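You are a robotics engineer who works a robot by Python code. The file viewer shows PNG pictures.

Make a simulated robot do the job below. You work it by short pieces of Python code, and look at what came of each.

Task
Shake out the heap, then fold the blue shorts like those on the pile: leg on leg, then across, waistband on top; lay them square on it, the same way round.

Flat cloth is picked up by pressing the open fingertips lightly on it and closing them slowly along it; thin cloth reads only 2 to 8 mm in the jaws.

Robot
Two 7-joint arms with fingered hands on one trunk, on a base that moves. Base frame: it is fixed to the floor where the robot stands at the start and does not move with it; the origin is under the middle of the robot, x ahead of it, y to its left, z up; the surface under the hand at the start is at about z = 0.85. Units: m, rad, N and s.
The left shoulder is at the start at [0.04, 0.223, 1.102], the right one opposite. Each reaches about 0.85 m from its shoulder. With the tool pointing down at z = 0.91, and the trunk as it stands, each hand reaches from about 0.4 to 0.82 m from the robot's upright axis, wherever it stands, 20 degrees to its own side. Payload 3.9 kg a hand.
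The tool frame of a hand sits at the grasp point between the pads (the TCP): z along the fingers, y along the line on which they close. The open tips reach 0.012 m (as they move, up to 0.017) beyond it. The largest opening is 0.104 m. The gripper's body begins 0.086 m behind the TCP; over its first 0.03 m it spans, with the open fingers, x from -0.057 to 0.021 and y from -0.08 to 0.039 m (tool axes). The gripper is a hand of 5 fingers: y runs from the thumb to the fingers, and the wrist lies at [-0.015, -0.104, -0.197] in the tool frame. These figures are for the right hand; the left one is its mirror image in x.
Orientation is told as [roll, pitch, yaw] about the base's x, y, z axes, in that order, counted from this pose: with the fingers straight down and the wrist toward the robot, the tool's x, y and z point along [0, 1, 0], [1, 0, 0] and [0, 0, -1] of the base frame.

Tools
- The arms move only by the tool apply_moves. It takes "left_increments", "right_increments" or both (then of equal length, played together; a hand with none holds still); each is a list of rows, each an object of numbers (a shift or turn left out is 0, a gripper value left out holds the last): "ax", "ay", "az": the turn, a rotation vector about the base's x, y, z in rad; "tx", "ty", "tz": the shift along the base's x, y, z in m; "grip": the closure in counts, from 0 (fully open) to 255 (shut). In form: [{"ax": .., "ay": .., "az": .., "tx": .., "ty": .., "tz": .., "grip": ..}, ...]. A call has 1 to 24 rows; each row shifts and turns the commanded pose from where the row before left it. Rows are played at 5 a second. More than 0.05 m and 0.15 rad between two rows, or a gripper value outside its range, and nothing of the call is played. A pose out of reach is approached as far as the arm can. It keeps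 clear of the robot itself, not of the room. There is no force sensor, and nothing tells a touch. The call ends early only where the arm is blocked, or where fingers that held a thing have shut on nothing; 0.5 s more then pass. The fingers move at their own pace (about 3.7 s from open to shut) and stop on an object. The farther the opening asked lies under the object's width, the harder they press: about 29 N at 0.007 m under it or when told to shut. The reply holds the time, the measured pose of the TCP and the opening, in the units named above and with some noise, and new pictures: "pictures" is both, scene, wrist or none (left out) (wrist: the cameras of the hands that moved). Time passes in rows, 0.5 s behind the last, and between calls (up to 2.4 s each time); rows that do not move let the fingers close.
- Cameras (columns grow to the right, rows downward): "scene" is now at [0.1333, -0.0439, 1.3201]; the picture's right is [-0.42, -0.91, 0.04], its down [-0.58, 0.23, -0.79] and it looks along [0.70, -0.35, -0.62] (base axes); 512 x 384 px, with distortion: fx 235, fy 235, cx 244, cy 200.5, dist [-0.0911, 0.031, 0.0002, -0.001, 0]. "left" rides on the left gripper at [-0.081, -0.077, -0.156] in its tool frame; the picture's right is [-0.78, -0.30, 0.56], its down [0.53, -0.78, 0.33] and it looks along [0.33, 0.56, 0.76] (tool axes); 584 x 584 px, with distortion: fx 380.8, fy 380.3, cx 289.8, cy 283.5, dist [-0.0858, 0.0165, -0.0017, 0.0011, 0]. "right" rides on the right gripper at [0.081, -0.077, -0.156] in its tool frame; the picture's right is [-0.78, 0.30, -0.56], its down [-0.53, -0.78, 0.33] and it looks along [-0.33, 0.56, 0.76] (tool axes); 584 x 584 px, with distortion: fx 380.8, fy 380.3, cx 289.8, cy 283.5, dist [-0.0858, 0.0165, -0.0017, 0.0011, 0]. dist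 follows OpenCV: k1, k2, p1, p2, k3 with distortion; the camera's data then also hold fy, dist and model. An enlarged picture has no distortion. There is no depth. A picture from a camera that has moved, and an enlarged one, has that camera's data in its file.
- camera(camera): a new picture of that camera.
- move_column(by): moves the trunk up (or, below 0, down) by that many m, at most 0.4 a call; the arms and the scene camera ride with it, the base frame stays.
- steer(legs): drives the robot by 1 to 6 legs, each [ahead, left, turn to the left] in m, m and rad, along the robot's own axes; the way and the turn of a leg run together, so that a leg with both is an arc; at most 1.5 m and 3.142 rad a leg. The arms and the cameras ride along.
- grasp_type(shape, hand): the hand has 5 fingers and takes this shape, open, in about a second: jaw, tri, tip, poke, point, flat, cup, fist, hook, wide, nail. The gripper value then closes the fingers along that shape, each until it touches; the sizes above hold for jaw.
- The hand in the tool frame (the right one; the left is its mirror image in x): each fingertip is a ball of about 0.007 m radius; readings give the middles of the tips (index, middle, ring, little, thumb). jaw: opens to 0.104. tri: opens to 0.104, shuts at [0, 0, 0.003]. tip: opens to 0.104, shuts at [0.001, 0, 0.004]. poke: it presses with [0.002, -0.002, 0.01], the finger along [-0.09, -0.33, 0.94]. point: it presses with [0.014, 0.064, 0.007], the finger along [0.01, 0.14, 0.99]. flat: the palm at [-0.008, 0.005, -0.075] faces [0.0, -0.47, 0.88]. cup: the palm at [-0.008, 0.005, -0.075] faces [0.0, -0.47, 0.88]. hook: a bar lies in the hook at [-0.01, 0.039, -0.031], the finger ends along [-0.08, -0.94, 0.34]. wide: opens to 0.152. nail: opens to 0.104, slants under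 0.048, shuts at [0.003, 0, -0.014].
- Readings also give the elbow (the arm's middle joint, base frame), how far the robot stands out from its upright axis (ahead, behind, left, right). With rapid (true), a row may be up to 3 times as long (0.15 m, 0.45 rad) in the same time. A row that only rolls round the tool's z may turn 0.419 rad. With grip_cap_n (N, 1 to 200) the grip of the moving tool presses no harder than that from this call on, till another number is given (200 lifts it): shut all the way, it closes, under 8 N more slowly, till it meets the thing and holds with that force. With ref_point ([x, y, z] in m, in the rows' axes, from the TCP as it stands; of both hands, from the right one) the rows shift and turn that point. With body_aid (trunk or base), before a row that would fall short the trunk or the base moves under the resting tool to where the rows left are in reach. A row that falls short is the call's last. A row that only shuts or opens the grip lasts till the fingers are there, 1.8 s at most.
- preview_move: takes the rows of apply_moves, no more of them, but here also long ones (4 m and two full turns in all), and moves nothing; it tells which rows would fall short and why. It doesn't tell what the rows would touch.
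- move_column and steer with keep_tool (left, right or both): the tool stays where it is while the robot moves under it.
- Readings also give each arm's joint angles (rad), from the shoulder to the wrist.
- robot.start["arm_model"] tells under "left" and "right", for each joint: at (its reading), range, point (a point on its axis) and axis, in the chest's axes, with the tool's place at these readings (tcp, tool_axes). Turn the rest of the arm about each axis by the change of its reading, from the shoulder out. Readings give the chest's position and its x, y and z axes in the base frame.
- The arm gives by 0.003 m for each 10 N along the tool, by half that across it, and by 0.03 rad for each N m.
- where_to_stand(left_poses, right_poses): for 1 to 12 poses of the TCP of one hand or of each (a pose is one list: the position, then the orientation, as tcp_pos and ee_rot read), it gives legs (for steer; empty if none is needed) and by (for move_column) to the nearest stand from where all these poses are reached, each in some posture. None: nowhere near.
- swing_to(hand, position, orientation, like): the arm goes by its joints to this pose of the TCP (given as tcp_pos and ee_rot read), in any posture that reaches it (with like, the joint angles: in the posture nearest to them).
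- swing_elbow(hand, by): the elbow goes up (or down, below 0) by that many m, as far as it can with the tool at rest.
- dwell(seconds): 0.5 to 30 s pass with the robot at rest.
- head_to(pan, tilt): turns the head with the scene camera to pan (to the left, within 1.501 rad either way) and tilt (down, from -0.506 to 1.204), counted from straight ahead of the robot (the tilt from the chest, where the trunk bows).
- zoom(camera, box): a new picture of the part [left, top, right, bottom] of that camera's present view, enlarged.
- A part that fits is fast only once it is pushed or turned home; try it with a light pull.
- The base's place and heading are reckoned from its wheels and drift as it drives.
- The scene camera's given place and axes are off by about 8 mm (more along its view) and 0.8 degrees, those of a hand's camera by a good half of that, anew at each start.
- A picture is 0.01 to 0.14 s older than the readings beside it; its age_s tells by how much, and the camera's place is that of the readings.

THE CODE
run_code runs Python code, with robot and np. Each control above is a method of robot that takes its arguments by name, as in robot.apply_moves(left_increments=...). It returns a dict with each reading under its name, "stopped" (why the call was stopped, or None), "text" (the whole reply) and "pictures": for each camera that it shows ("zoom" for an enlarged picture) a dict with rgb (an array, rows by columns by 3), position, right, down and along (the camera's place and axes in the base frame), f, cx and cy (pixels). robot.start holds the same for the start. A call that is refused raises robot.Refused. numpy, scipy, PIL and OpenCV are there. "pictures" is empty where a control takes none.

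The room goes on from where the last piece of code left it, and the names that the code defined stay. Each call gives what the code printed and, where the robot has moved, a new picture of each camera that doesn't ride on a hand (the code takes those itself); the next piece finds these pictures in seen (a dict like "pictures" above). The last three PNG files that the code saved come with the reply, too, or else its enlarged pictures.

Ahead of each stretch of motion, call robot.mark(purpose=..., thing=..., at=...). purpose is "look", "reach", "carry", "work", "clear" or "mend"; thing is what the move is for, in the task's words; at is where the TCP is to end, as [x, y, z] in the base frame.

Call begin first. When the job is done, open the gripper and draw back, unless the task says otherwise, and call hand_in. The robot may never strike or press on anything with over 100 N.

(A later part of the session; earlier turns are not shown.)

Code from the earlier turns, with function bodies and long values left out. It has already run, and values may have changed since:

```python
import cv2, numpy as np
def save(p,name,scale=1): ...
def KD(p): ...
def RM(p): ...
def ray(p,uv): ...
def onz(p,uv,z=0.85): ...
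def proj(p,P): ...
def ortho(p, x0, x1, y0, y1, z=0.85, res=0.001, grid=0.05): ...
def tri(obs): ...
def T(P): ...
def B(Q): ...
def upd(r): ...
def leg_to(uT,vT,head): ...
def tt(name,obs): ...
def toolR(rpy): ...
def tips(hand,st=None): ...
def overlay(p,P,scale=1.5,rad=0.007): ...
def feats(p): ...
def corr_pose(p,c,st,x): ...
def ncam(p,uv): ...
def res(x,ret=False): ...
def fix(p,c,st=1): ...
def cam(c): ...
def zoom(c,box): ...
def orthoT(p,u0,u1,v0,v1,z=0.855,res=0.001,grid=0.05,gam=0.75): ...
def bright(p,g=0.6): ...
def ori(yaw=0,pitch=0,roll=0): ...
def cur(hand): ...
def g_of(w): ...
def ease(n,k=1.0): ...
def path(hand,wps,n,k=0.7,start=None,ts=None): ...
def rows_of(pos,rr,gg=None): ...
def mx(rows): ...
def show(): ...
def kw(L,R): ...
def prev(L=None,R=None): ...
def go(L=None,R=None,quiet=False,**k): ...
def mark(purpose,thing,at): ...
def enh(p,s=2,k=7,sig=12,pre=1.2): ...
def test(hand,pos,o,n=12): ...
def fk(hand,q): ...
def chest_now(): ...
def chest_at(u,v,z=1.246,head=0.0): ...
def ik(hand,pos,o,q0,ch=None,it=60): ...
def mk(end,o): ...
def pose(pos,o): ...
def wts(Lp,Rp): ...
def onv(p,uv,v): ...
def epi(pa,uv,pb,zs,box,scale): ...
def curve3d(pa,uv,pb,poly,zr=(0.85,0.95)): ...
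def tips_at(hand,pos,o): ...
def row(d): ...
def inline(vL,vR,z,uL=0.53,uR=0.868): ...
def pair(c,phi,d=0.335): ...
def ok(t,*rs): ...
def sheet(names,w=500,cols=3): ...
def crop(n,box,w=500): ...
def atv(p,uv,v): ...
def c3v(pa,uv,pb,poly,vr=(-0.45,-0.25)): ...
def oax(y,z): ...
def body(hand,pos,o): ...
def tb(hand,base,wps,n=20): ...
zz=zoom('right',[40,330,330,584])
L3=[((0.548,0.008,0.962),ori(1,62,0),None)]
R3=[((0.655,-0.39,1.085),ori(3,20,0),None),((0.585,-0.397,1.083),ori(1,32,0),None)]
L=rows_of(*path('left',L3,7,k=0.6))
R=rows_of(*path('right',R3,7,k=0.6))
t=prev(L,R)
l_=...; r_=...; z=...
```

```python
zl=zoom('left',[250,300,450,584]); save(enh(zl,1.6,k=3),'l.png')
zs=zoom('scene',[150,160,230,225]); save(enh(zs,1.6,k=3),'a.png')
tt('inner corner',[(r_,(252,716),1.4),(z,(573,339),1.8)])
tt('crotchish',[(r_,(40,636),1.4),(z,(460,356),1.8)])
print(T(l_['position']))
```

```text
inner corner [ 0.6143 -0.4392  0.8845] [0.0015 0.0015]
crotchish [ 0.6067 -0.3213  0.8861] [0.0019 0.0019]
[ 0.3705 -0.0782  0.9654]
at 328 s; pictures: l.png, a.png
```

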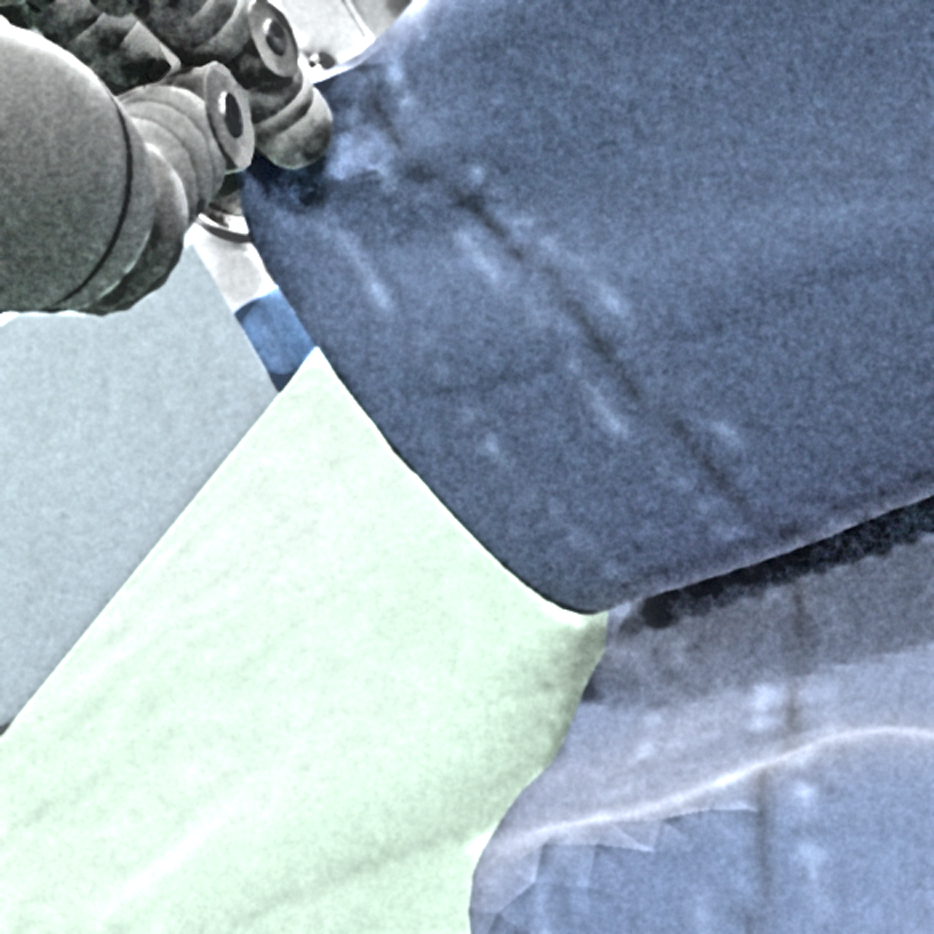

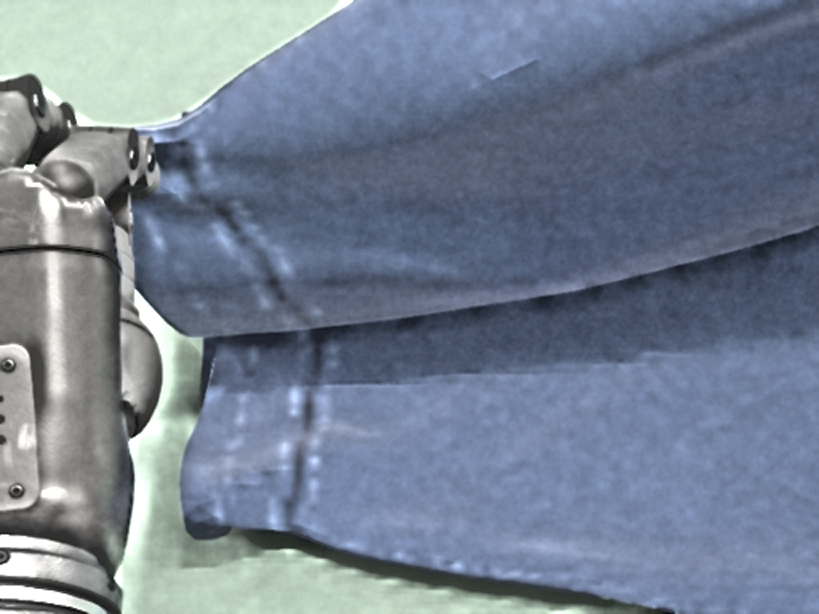

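```python
poly=np.array([(245,190),(270,270),(320,350),(380,430),(450,515),(530,590),(590,612)])/1.6
for uv in [(134,215),(135,285),(160,312),(188,335)]: print(curve3d(zs,np.array(uv)/1.6,zl,poly,(0.85,0.99)))
st=np.array([(375,95),(410,170),(470,205),(560,300),(640,400),(745,505)])/1.6
for uv in [(182,150),(195,190),(235,230),(270,280),(300,315)]: print('st',curve3d(zs,np.array(uv)/1.6,zl,st,(0.85,0.99)))
st=np.array([(795,580),(800,640),(790,720),(765,780),(765,930)])/1.6
for uv in [(318,345),(308,410),(300,470),(293,520)]: print('st near',curve3d(zs,np.array(uv)/1.6,zl,st,(0.85,0.99)))
```

```text
(array([0.6328, 0.0427, 0.85  ]), np.float64(17.3))
(array([0.5409, 0.013 , 0.9254]), np.float64(0.1))
(array([0.5536, 0.0152, 0.8949]), np.float64(0.2))
(array([0.5553, 0.0109, 0.8795]), np.float64(0.3))
st (array([ 0.5643, -0.0081,  0.957 ]), np.float64(0.1))
st (array([ 0.5554, -0.0102,  0.9489]), np.float64(0.2))
st (array([ 0.5513, -0.0182,  0.9339]), np.float64(0.1))
st (array([ 0.5483, -0.0233,  0.9121]), np.float64(0.3))
st (array([ 0.5518, -0.0268,  0.8886]), np.float64(0.3))
st near (array([ 0.5593, -0.0262,  0.8619]), np.float64(0.2))
st near (array([ 0.5334, -0.0239,  0.8623]), np.float64(0.3))
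st near (array([ 0.505 , -0.0243,  0.8707]), np.float64(0.4))
st near (array([ 0.4844, -0.0239,  0.8746]), np.float64(14.2))
at 328 s; pictures: none, as the robot has not moved
```

```python
mark('mend','blue shorts, leg on leg',(0.735,-0.385,1.11))
L3=[((0.63,0.013,0.995),ori(2,55,0),None),((0.712,0.016,1.018),ori(3,50,0),None)]
R3=[((0.66,-0.39,1.10),ori(2,25,0),None),((0.738,-0.385,1.112),ori(3,20,0),None)]
L=rows_of(*path('left',L3,8,k=0.6)); R=rows_of(*path('right',R3,8,k=0.6)); t=prev(L,R)
if ok(t,L,R):
    go(L,R)
    z=zoom('scene',[140,60,400,260]); save(enh(z,1.8,k=3),'a.png')
    r_=cam('right'); save(enh(r_,1.4,k=3),'r.png'); l_=cam('left'); save(enh(l_,1.4,k=3),'l.png')
```

```text
every row is in reach [(np.float64(0.0285), np.float64(0.04)), (np.float64(0.0258), np.float64(0.038))]
left [0.7121 0.0165 1.0183] yaw 2.4 pitch 50.1 roll 0.3 w 0.0 q [0.988, 0.663, -1.302, 1.6, -0.468, -0.944, 1.649] elb [0.2894 0.245  1.104 ]
right [ 0.7386 -0.385   1.1119] yaw 3.1 pitch 20.2 roll -0.4 w 0.0006 q [1.101, 0.499, -0.677, 1.391, 0.524, -1.166, 0.464] elb [ 0.3299 -0.5337  1.129 ]
base [ 0.0517 -0.1664] 0.003 chest [ 0.0244 -0.1649  1.2485] [-0.363, 0.028] stopped None t 330.1
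at 331 s; pictures: scene, a.png, r.png, l.png
```

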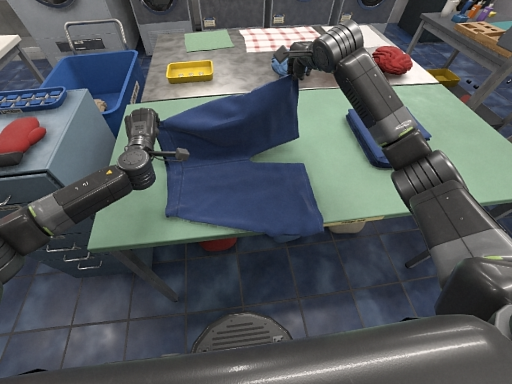

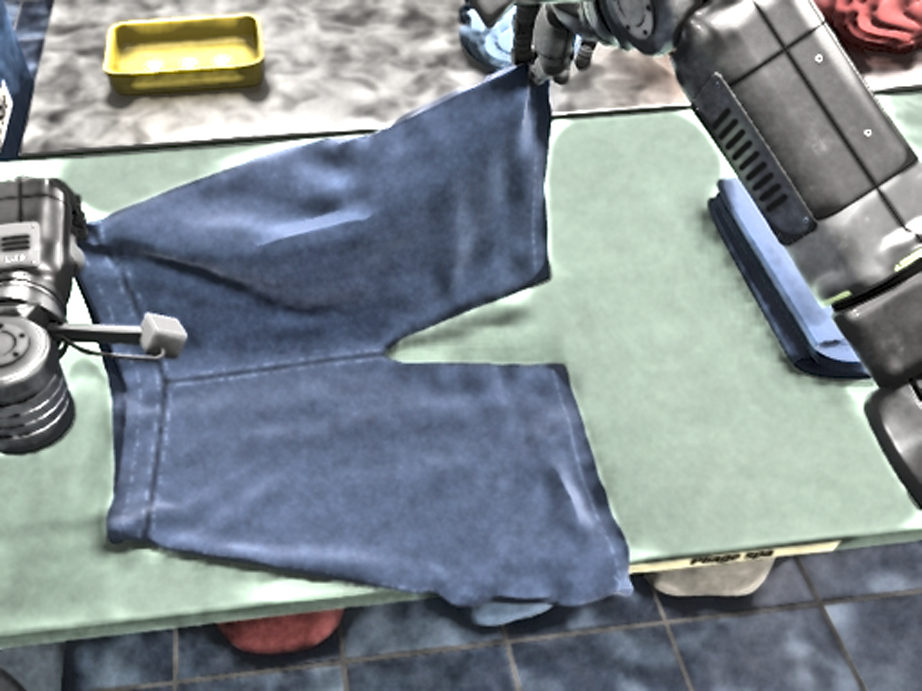

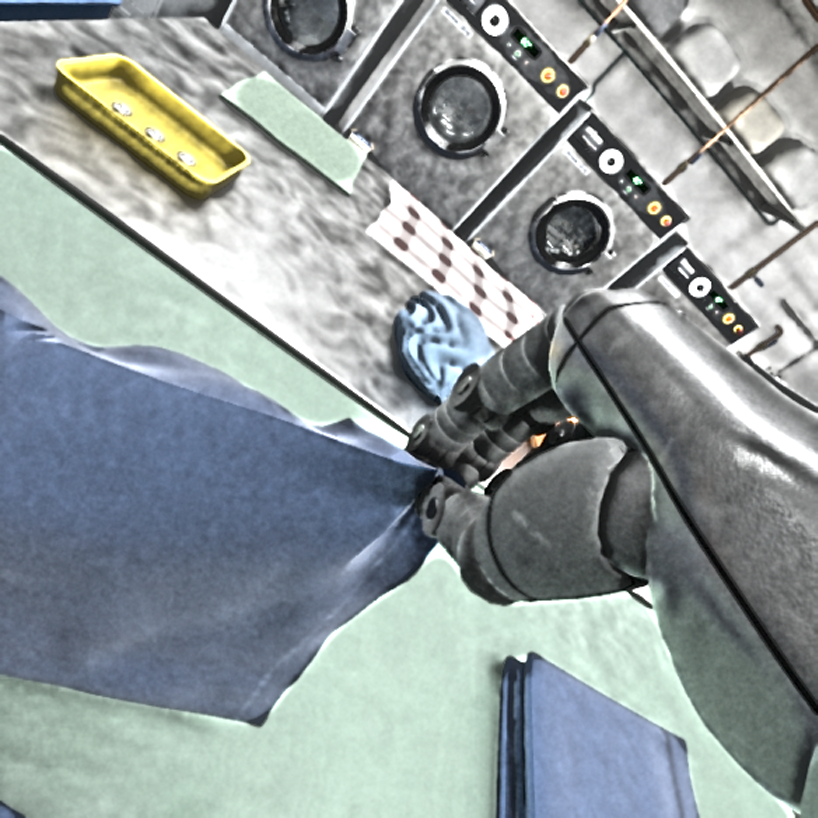

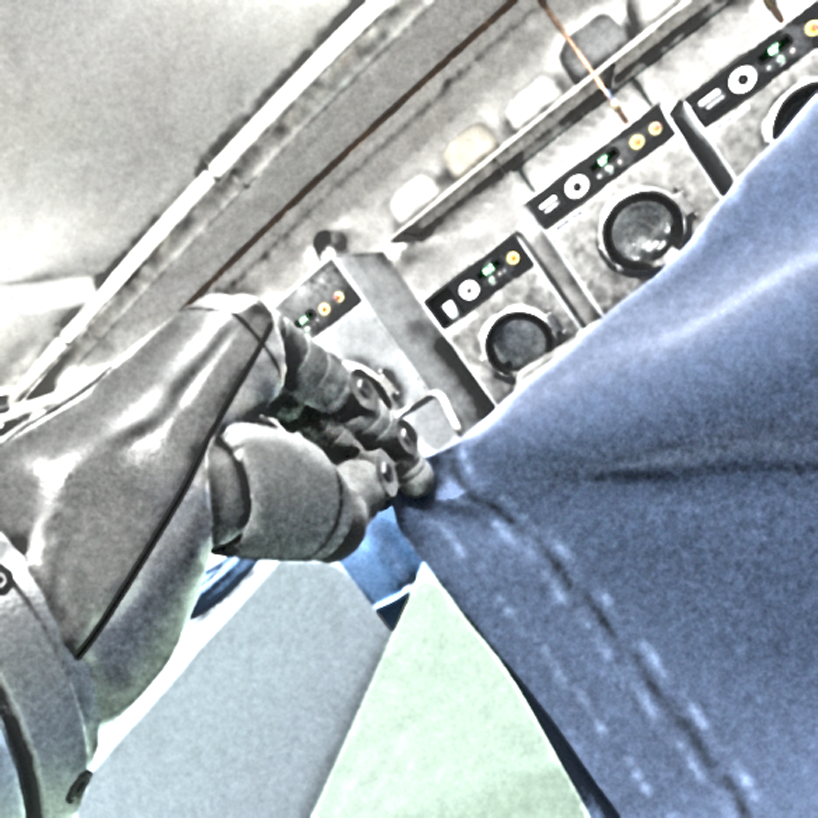

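```python
for zz in (0.86,0.87): print(T(onz(z,np.array([(166,381),(280,365),(387,351)])/1.8,zz)))
print('near',T(onz(z,np.array([(110,540),(566,366),(630,593)])/1.8,0.858)))
tt('inner corner',[(r_,(262,724),1.4),(z,(549,277),1.8)])
zl=zoom('left',[280,330,584,584]); save(enh(zl,1.6,k=3),'l.png')
zs=zoom('scene',[150,110,250,190]); save(enh(zs,1.6,k=3),'a.png')
```

```text
[[ 0.6784 -0.0329  0.86  ]
 [ 0.6861 -0.1501  0.86  ]
 [ 0.692  -0.2633  0.86  ]]
[[ 0.669  -0.0353  0.87  ]
 [ 0.6765 -0.1505  0.87  ]
 [ 0.6823 -0.2617  0.87  ]]
near [[ 0.4953  0.0125  0.858 ]
 [ 0.6491 -0.4454  0.858 ]
 [ 0.3874 -0.4293  0.858 ]]
inner corner [ 0.73   -0.4393  0.908 ] [0.0007 0.0007]
at 332 s; pictures: l.png, a.png
```

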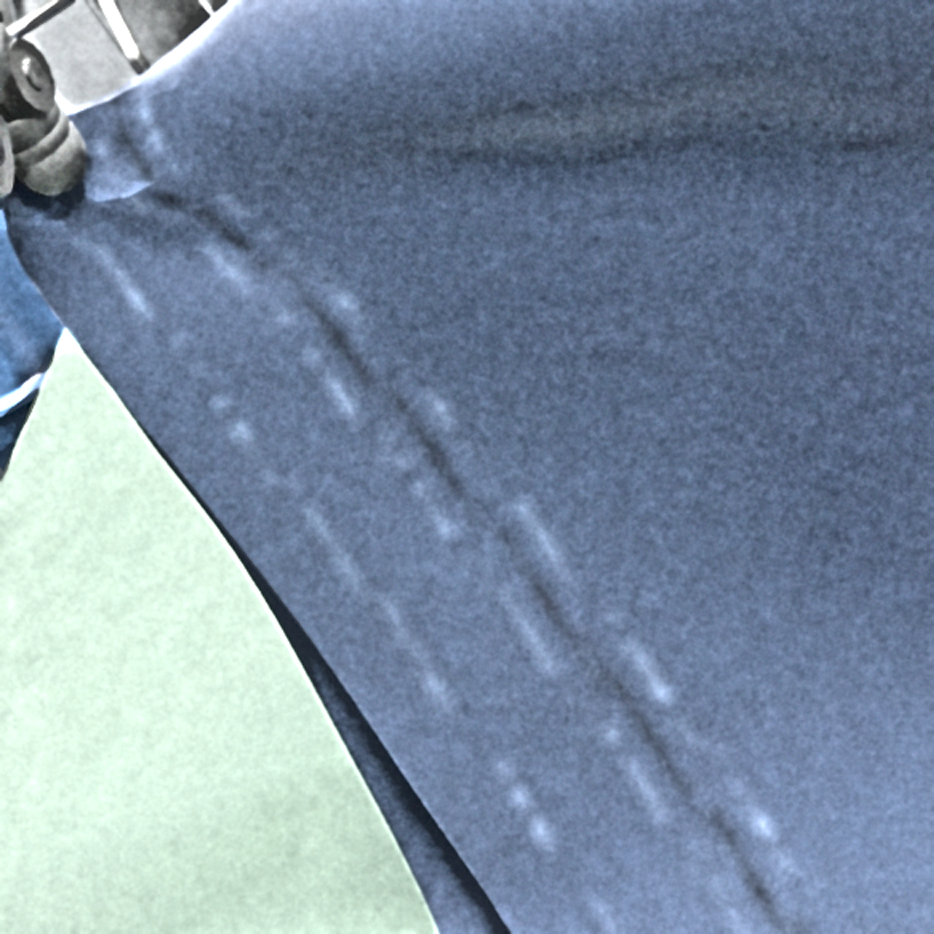

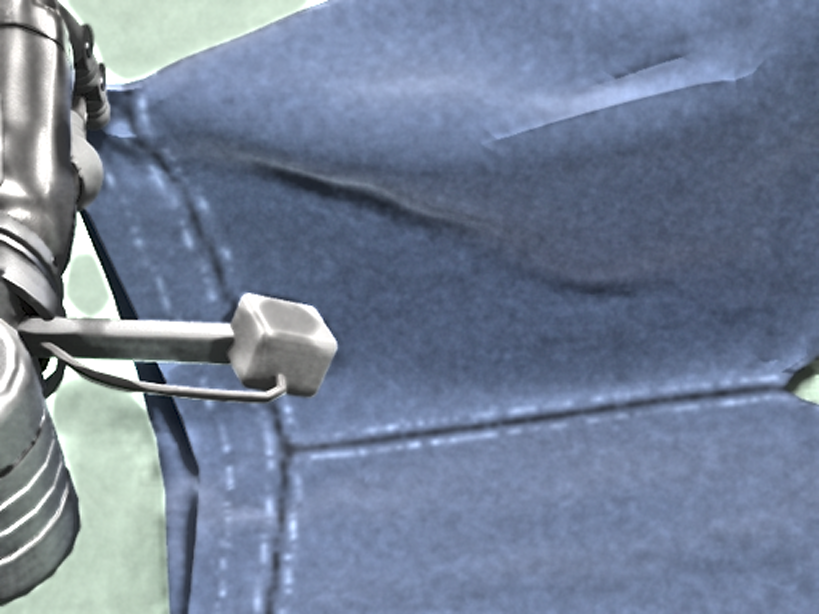

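```python
mark('work','blue shorts, leg on leg',(0.46,-0.413,0.886))
L3=[((0.66,0.014,1.015),ori(2,52,0),None),((0.615,0.008,0.978),ori(1,55,0),None)]
R3=[((0.665,-0.392,1.072),ori(3,25,0),None),((0.60,-0.399,1.015),ori(1,34,0),None)]
L=rows_of(*path('left',L3,9,k=0.6,ts=[0.5,1])); R=rows_of(*path('right',R3,9,k=0.6,ts=[0.5,1])); t=prev(L,R)
if ok(t,L,R):
    go(L,R)
    z=zoom('scene',[140,60,400,260]); save(enh(z,1.8,k=3),'a.png')
    r_=cam('right'); save(enh(r_,1.4,k=3),'r.png'); l_=cam('left'); save(enh(l_,1.4,k=3),'l.png')
```

```text
every row is in reach [(np.float64(0.0156), np.float64(0.016)), (np.float64(0.025), np.float64(0.046))]
left [0.6146 0.0074 0.9782] yaw 1.3 pitch 54.8 roll -0.0 w 0.0 q [0.773, 0.764, -1.353, 1.848, -0.768, -1.119, 1.787] elb [0.2386 0.2702 1.073 ]
right [ 0.5998 -0.399   1.0155] yaw 0.6 pitch 33.8 roll 0.3 w 0.0006 q [0.457, 0.768, -0.574, 2.035, 0.047, -0.988, 0.895] elb [ 0.1822 -0.6081  1.038 ]
base [ 0.0517 -0.1664] 0.003 chest [ 0.0225 -0.1651  1.2491] [-0.363, 0.028] stopped None t 333.8
at 334 s; pictures: scene, a.png, r.png, l.png
```

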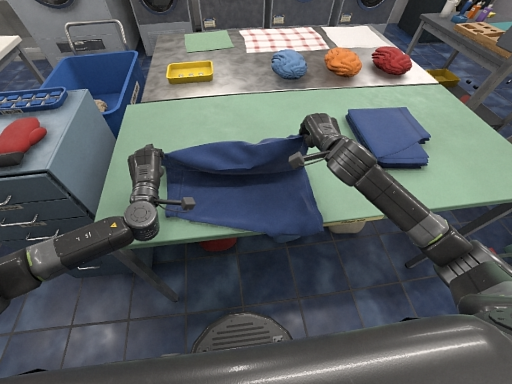

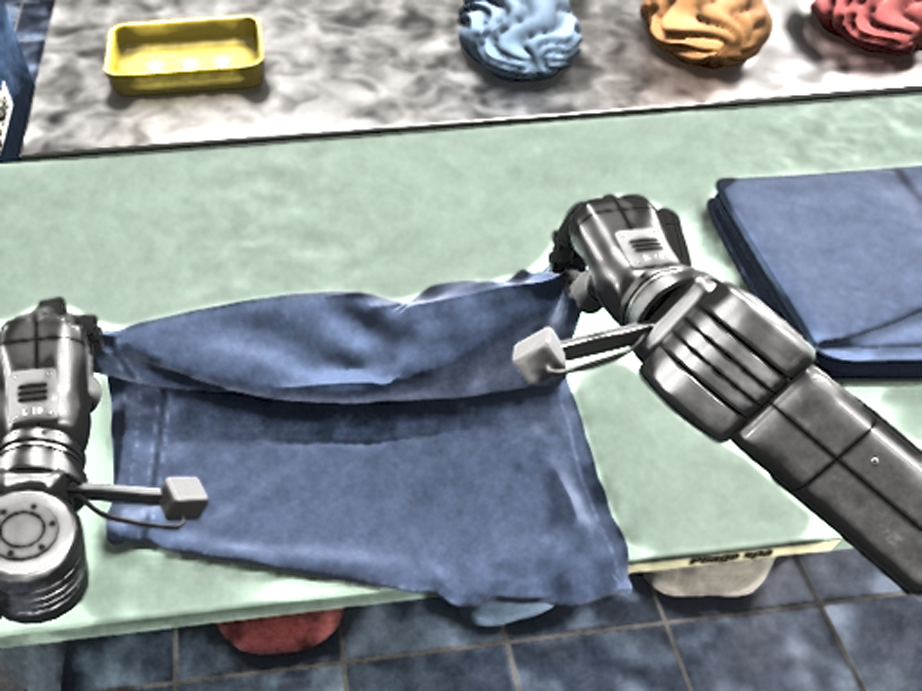

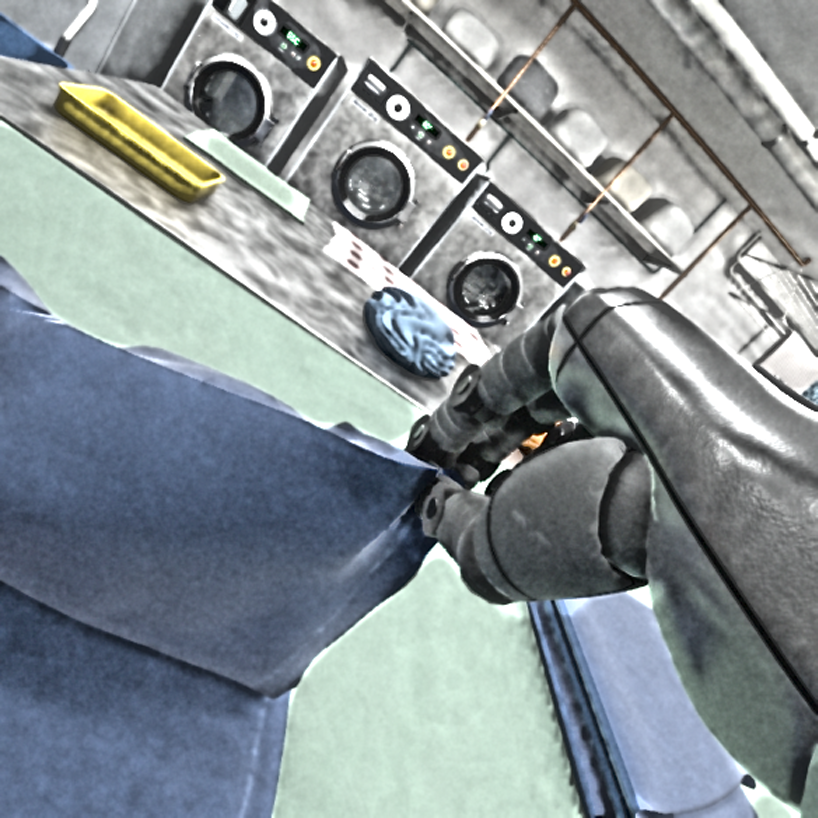

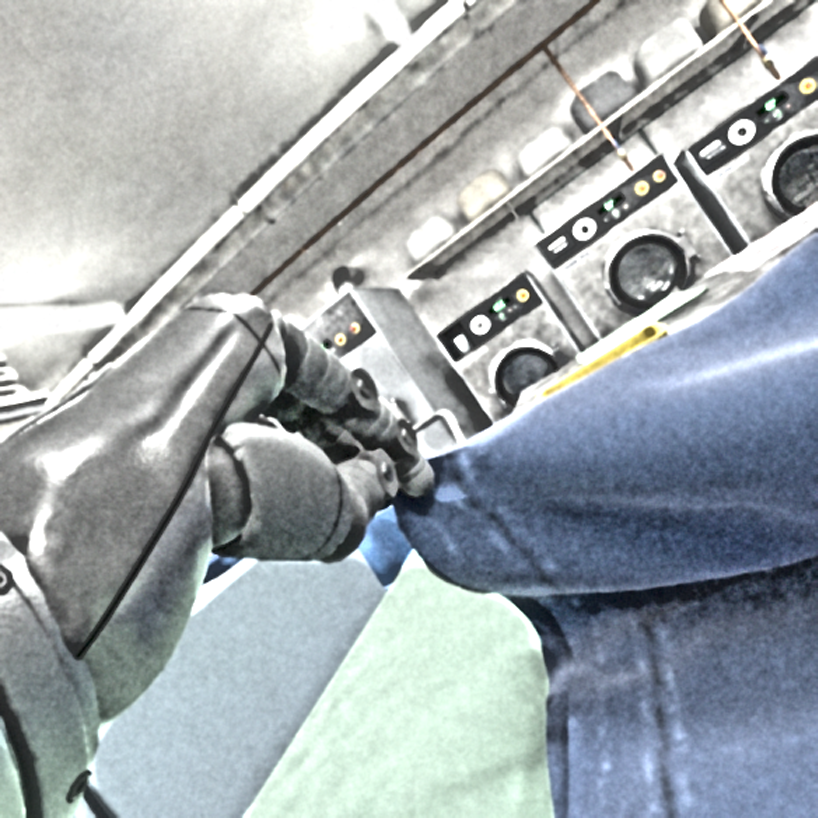

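```python
zr=zoom('right',[130,420,280,570]); save(enh(zr,1.6,k=3),'r.png')
print(T(onz(r_,np.array([(298,685),(275,697),(290,705),(100,635)])/1.4,0.862)),T(r_['position']))
zl=zoom('left',[300,370,500,570]); save(enh(zl,1.6,k=3),'l.png')
```

```text
[[ 0.634  -0.4459  0.862 ]
 [ 0.6223 -0.4338  0.862 ]
 [ 0.6213 -0.4428  0.862 ]
 [ 0.6162 -0.3433  0.862 ]] [ 0.456  -0.3215  1.0979]
at 334 s; pictures: r.png, l.png
```

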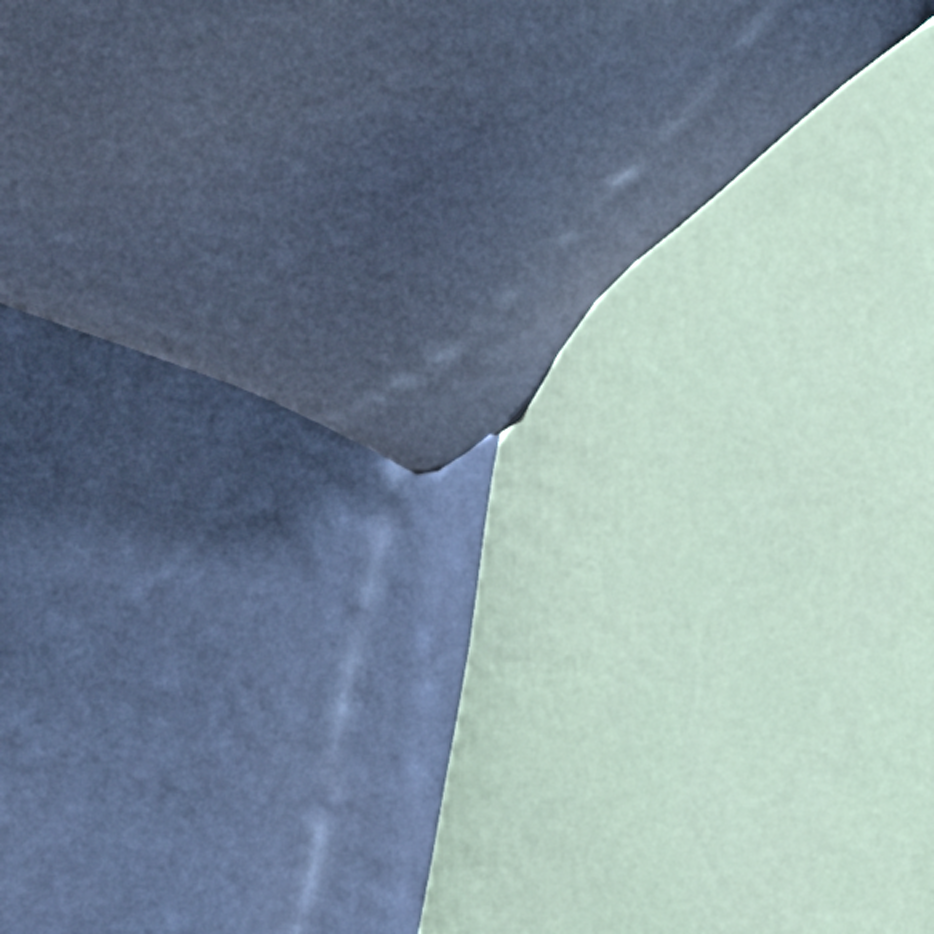

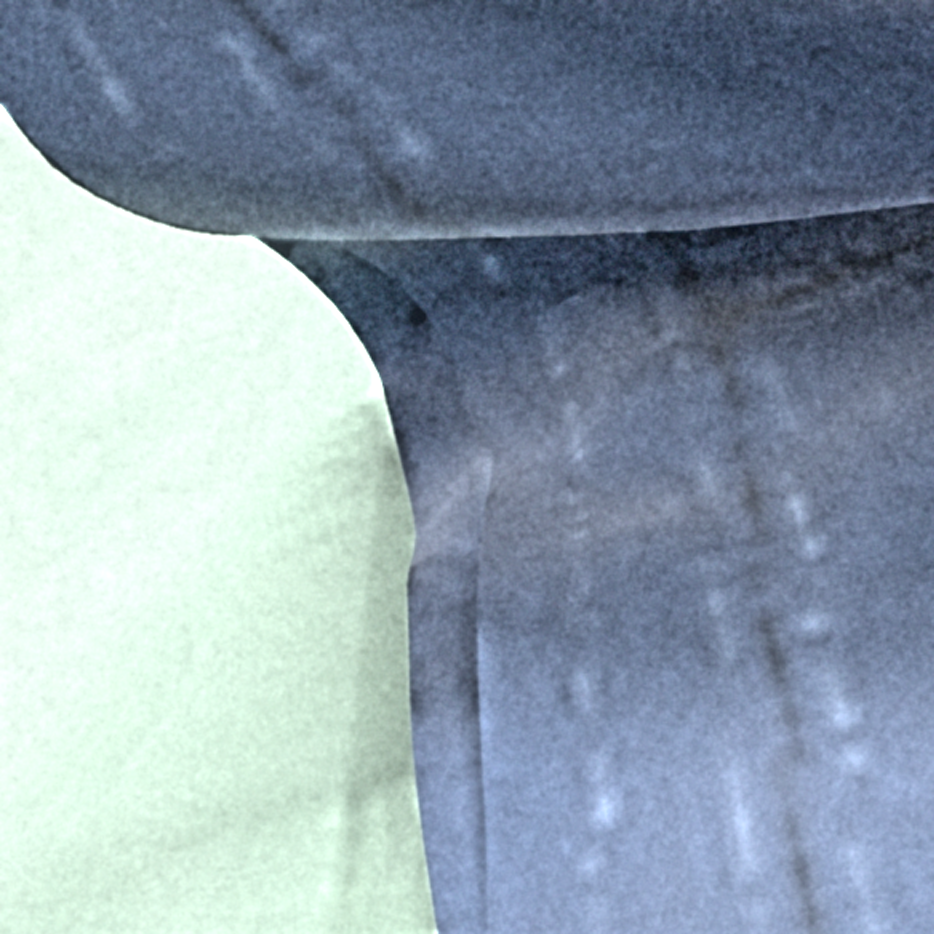

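```python
mark('mend','blue shorts, leg on leg',(0.70,-0.388,1.07))
L3=[((0.64,0.010,1.0),ori(1,55,0),None),((0.65,0.011,1.005),ori(1,55,0),None)]
R3=[((0.655,-0.392,1.078),ori(2,32,0),None),((0.712,-0.388,1.072),ori(3,32,0),None)]
L=rows_of(*path('left',L3,7,k=0.6,ts=[0.55,1])); R=rows_of(*path('right',R3,7,k=0.6,ts=[0.55,1])); t=prev(L,R)
if ok(t,L,R):
    go(L,R)
    z=zoom('scene',[140,60,400,260]); save(enh(z,1.8,k=3),'a.png')
    r_=cam('right'); save(enh(r_,1.4,k=3),'r.png')
```

```text
every row is in reach [(np.float64(0.0105), np.float64(0.002)), (np.float64(0.0267), np.float64(0.012))]
left [0.6504 0.0105 1.0045] yaw 0.9 pitch 55.2 roll -0.1 w 0.0 q [0.857, 0.747, -1.33, 1.785, -0.693, -1.044, 1.765] elb [0.2554 0.2665 1.087 ]
right [ 0.7121 -0.3882  1.0718] yaw 3.1 pitch 32.1 roll -0.2 w 0.0006 q [0.846, 0.604, -0.658, 1.628, 0.291, -0.944, 0.654] elb [ 0.2777 -0.5644  1.077 ]
base [ 0.0517 -0.1664] 0.003 chest [ 0.0236 -0.1648  1.2495] [-0.363, 0.028] stopped None t 336.8
at 337 s; pictures: scene, a.png, r.png
```

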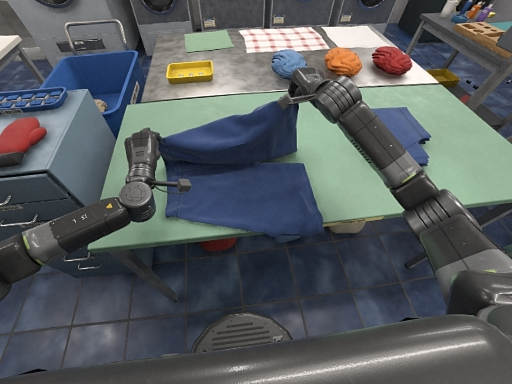

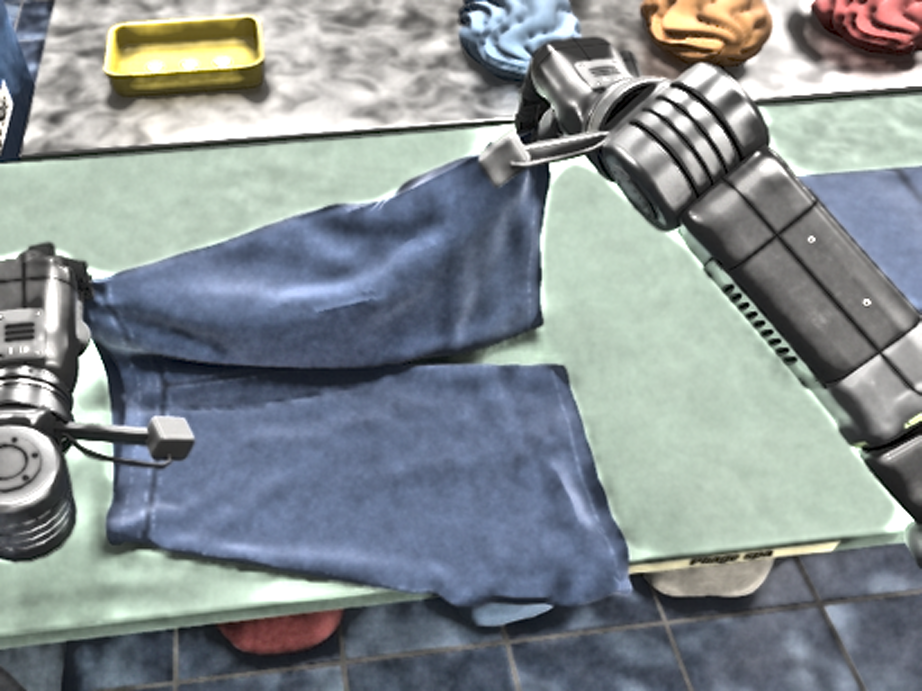

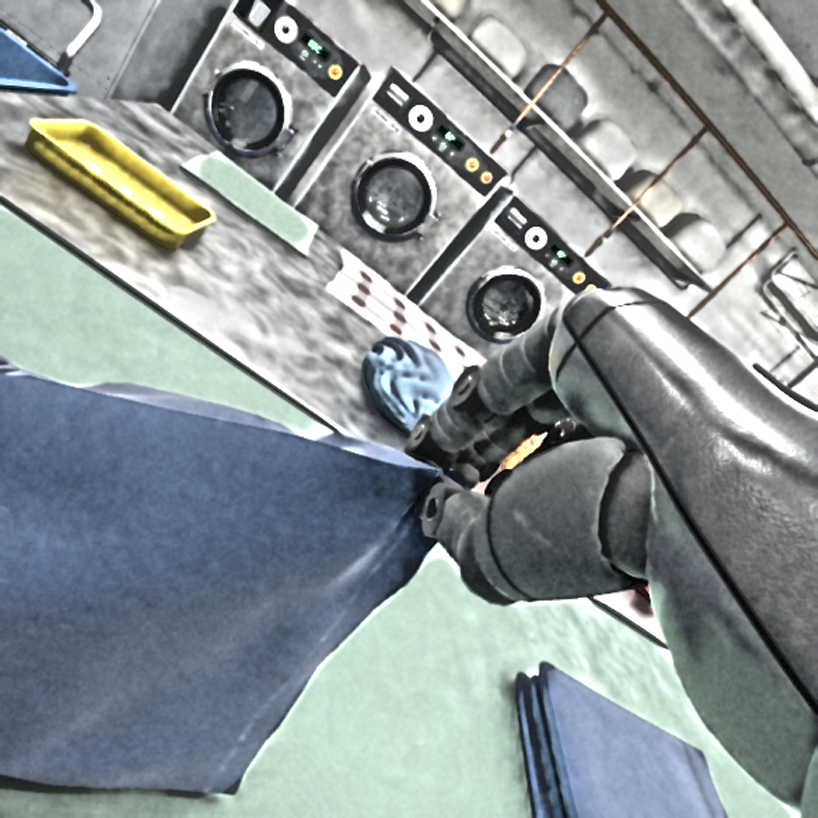

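```python
tt('inner corner',[(r_,(236,794),1.4),(z,(541,324),1.8)])
mark('work','blue shorts, leg on leg',(0.455,-0.413,0.886))
L3=[((0.64,0.010,1.0),ori(1,55,0),None),((0.615,0.008,0.984),ori(1,55,0),None),((0.575,0.004,0.95),ori(0,55,0),None)]
R3=[((0.695,-0.39,1.053),ori(3,33,0),None),((0.635,-0.396,1.037),ori(1,38,0),None),((0.555,-0.403,0.988),ori(-1,46,0),None)]
L=rows_of(*path('left',L3,9,k=0.6,ts=[0.2,0.55,1])); R=rows_of(*path('right',R3,9,k=0.6,ts=[0.2,0.55,1])); t=prev(L,R)
if ok(t,L,R):
    go(L,R)
    z=zoom('scene',[140,80,400,280]); save(enh(z,1.8,k=3),'a.png')
    r_=cam('right'); save(enh(r_,1.4,k=3),'r.png')
```

```text
inner corner [ 0.7063 -0.434   0.8664] [0.0018 0.0018]
every row is in reach [(np.float64(0.0151), np.float64(0.006)), (np.float64(0.0286), np.float64(0.046))]
left [0.5743 0.0037 0.9502] yaw 0.3 pitch 55.2 roll 0.0 w 0.0 q [0.686, 0.789, -1.396, 1.899, -0.887, -1.173, 1.843] elb [0.2184 0.2769 1.062 ]
right [ 0.5544 -0.403   0.9883] yaw -1.2 pitch 45.9 roll 0.4 w 0.0006 q [0.093, 0.712, -0.449, 2.124, -0.452, -0.784, 1.114] elb [ 0.1019 -0.5953  0.998 ]
base [ 0.0518 -0.1664] 0.003 chest [ 0.022  -0.165   1.2492] [-0.363, 0.028] stopped None t 339.8
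at 340 s; pictures: scene, a.png, r.png
```

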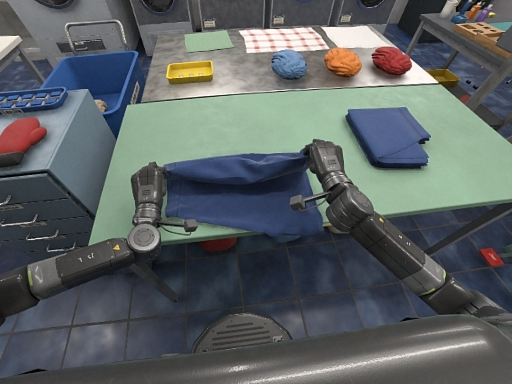

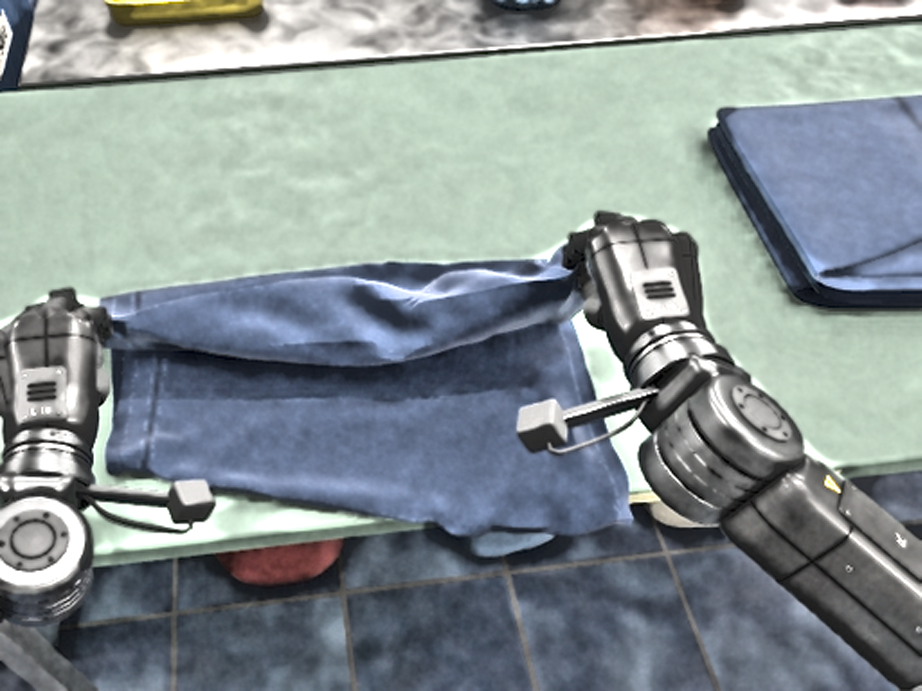

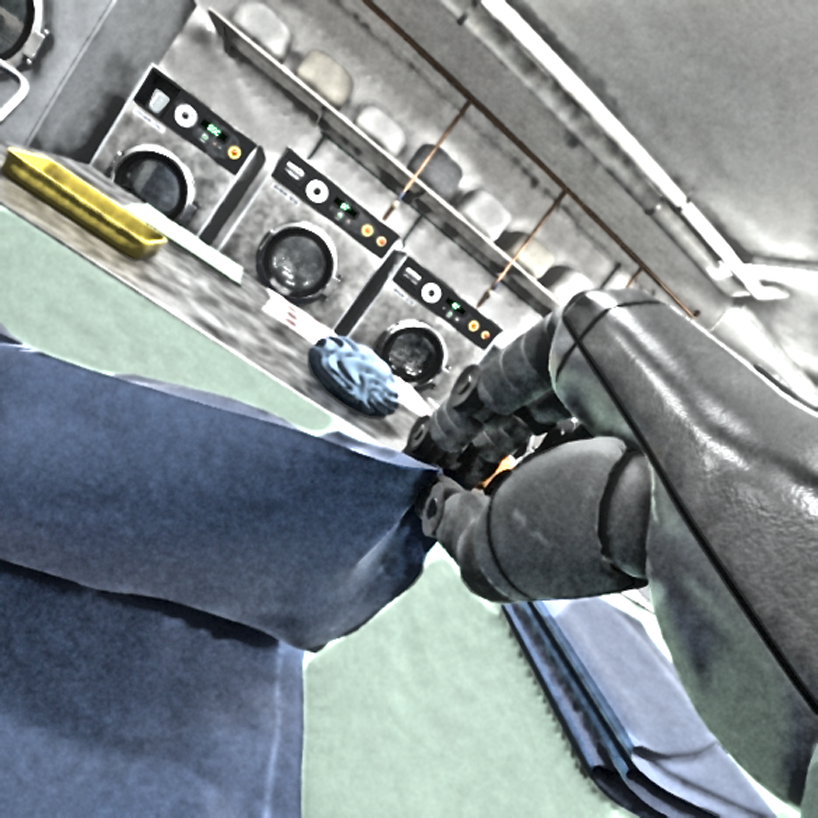

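```python
print(T(onz(r_,np.array([(317,652),(303,650),(280,640),(130,595)])/1.4,0.86)),T(r_['position']))
zr=zoom('right',[100,370,300,570]); save(enh(zr,1.6,k=3),'r.png')
zs=zoom('scene',[160,130,330,215]); save(enh(zs,2,k=3),'a.png')
l_=cam('left'); save(enh(l_,1.4,k=3),'l.png')
```

```text
[[ 0.6296 -0.4542  0.86  ]
 [ 0.6267 -0.445   0.86  ]
 [ 0.6269 -0.4307  0.86  ]
 [ 0.6135 -0.3507  0.86  ]] [ 0.3986 -0.3207  1.039 ]
at 340 s; pictures: r.png, a.png, l.png
```

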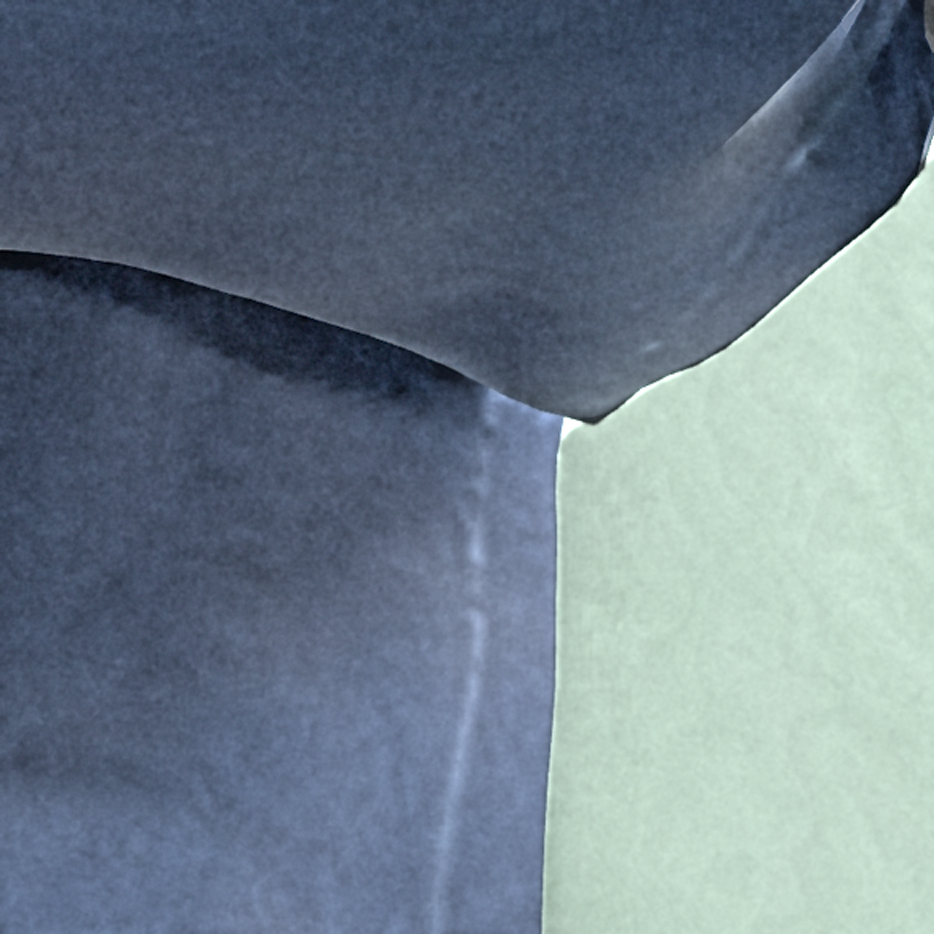

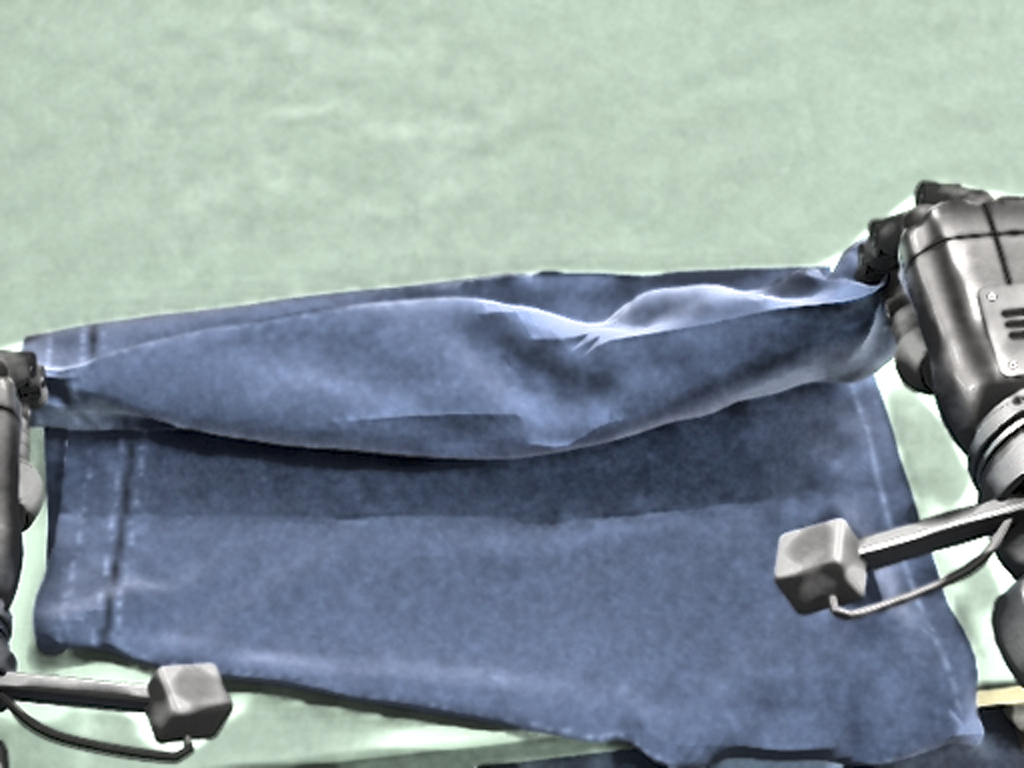

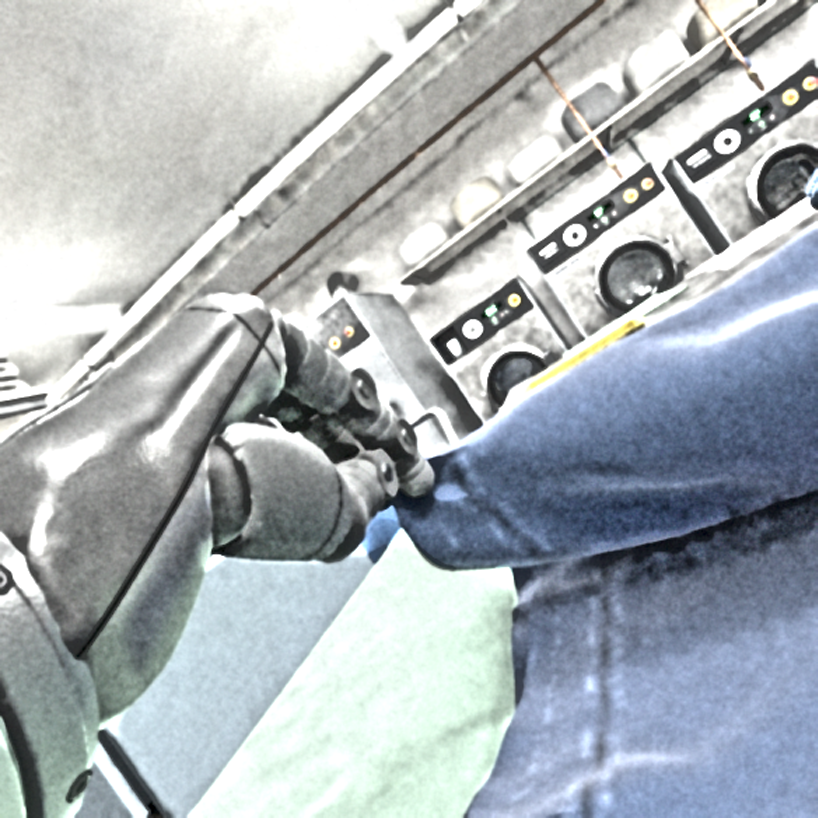

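```python
L3=[((0.545,0.001,0.92),ori(-1,56,0),None),((0.518,-0.002,0.893),ori(-1,56,0),None)]
R3=[((0.495,-0.409,0.935),ori(-4,60,0),None),((0.452,-0.413,0.892),ori(-6,68,0),None)]
L=rows_of(*path('left',L3,7,k=0.6,ts=[0.55,1])); R=rows_of(*path('right',R3,7,k=0.6,ts=[0.55,1])); t=prev(L,R)
if ok(t,L,R):
    go(L,R)
    z=zoom('scene',[145,130,360,260]); save(enh(z,2,k=3),'a.png')
    r_=cam('right'); save(enh(r_,1.4,k=3),'r.png'); l_=cam('left'); save(enh(l_,1.4,k=3),'l.png')
```

```text
every row is in reach [(np.float64(0.0153), np.float64(0.009)), (np.float64(0.0269), np.float64(0.081))]
left [ 0.5185 -0.002   0.8931] yaw -1.4 pitch 56.0 roll -0.1 w 0.0 q [0.555, 0.782, -1.485, 1.861, -1.098, -1.246, 1.977] elb [0.1923 0.2745 1.04  ]
right [ 0.4519 -0.4128  0.8923] yaw -5.5 pitch 68.0 roll -0.4 w 0.0006 q [-0.353, 0.499, -0.412, 1.833, -1.988, -0.799, 2.274] elb [-0.0235 -0.5376  0.97  ]
base [ 0.0517 -0.1664] 0.003 chest [ 0.0207 -0.1647  1.2489] [-0.363, 0.028] stopped None t 342.8
at 343 s; pictures: scene, a.png, r.png, l.png
```

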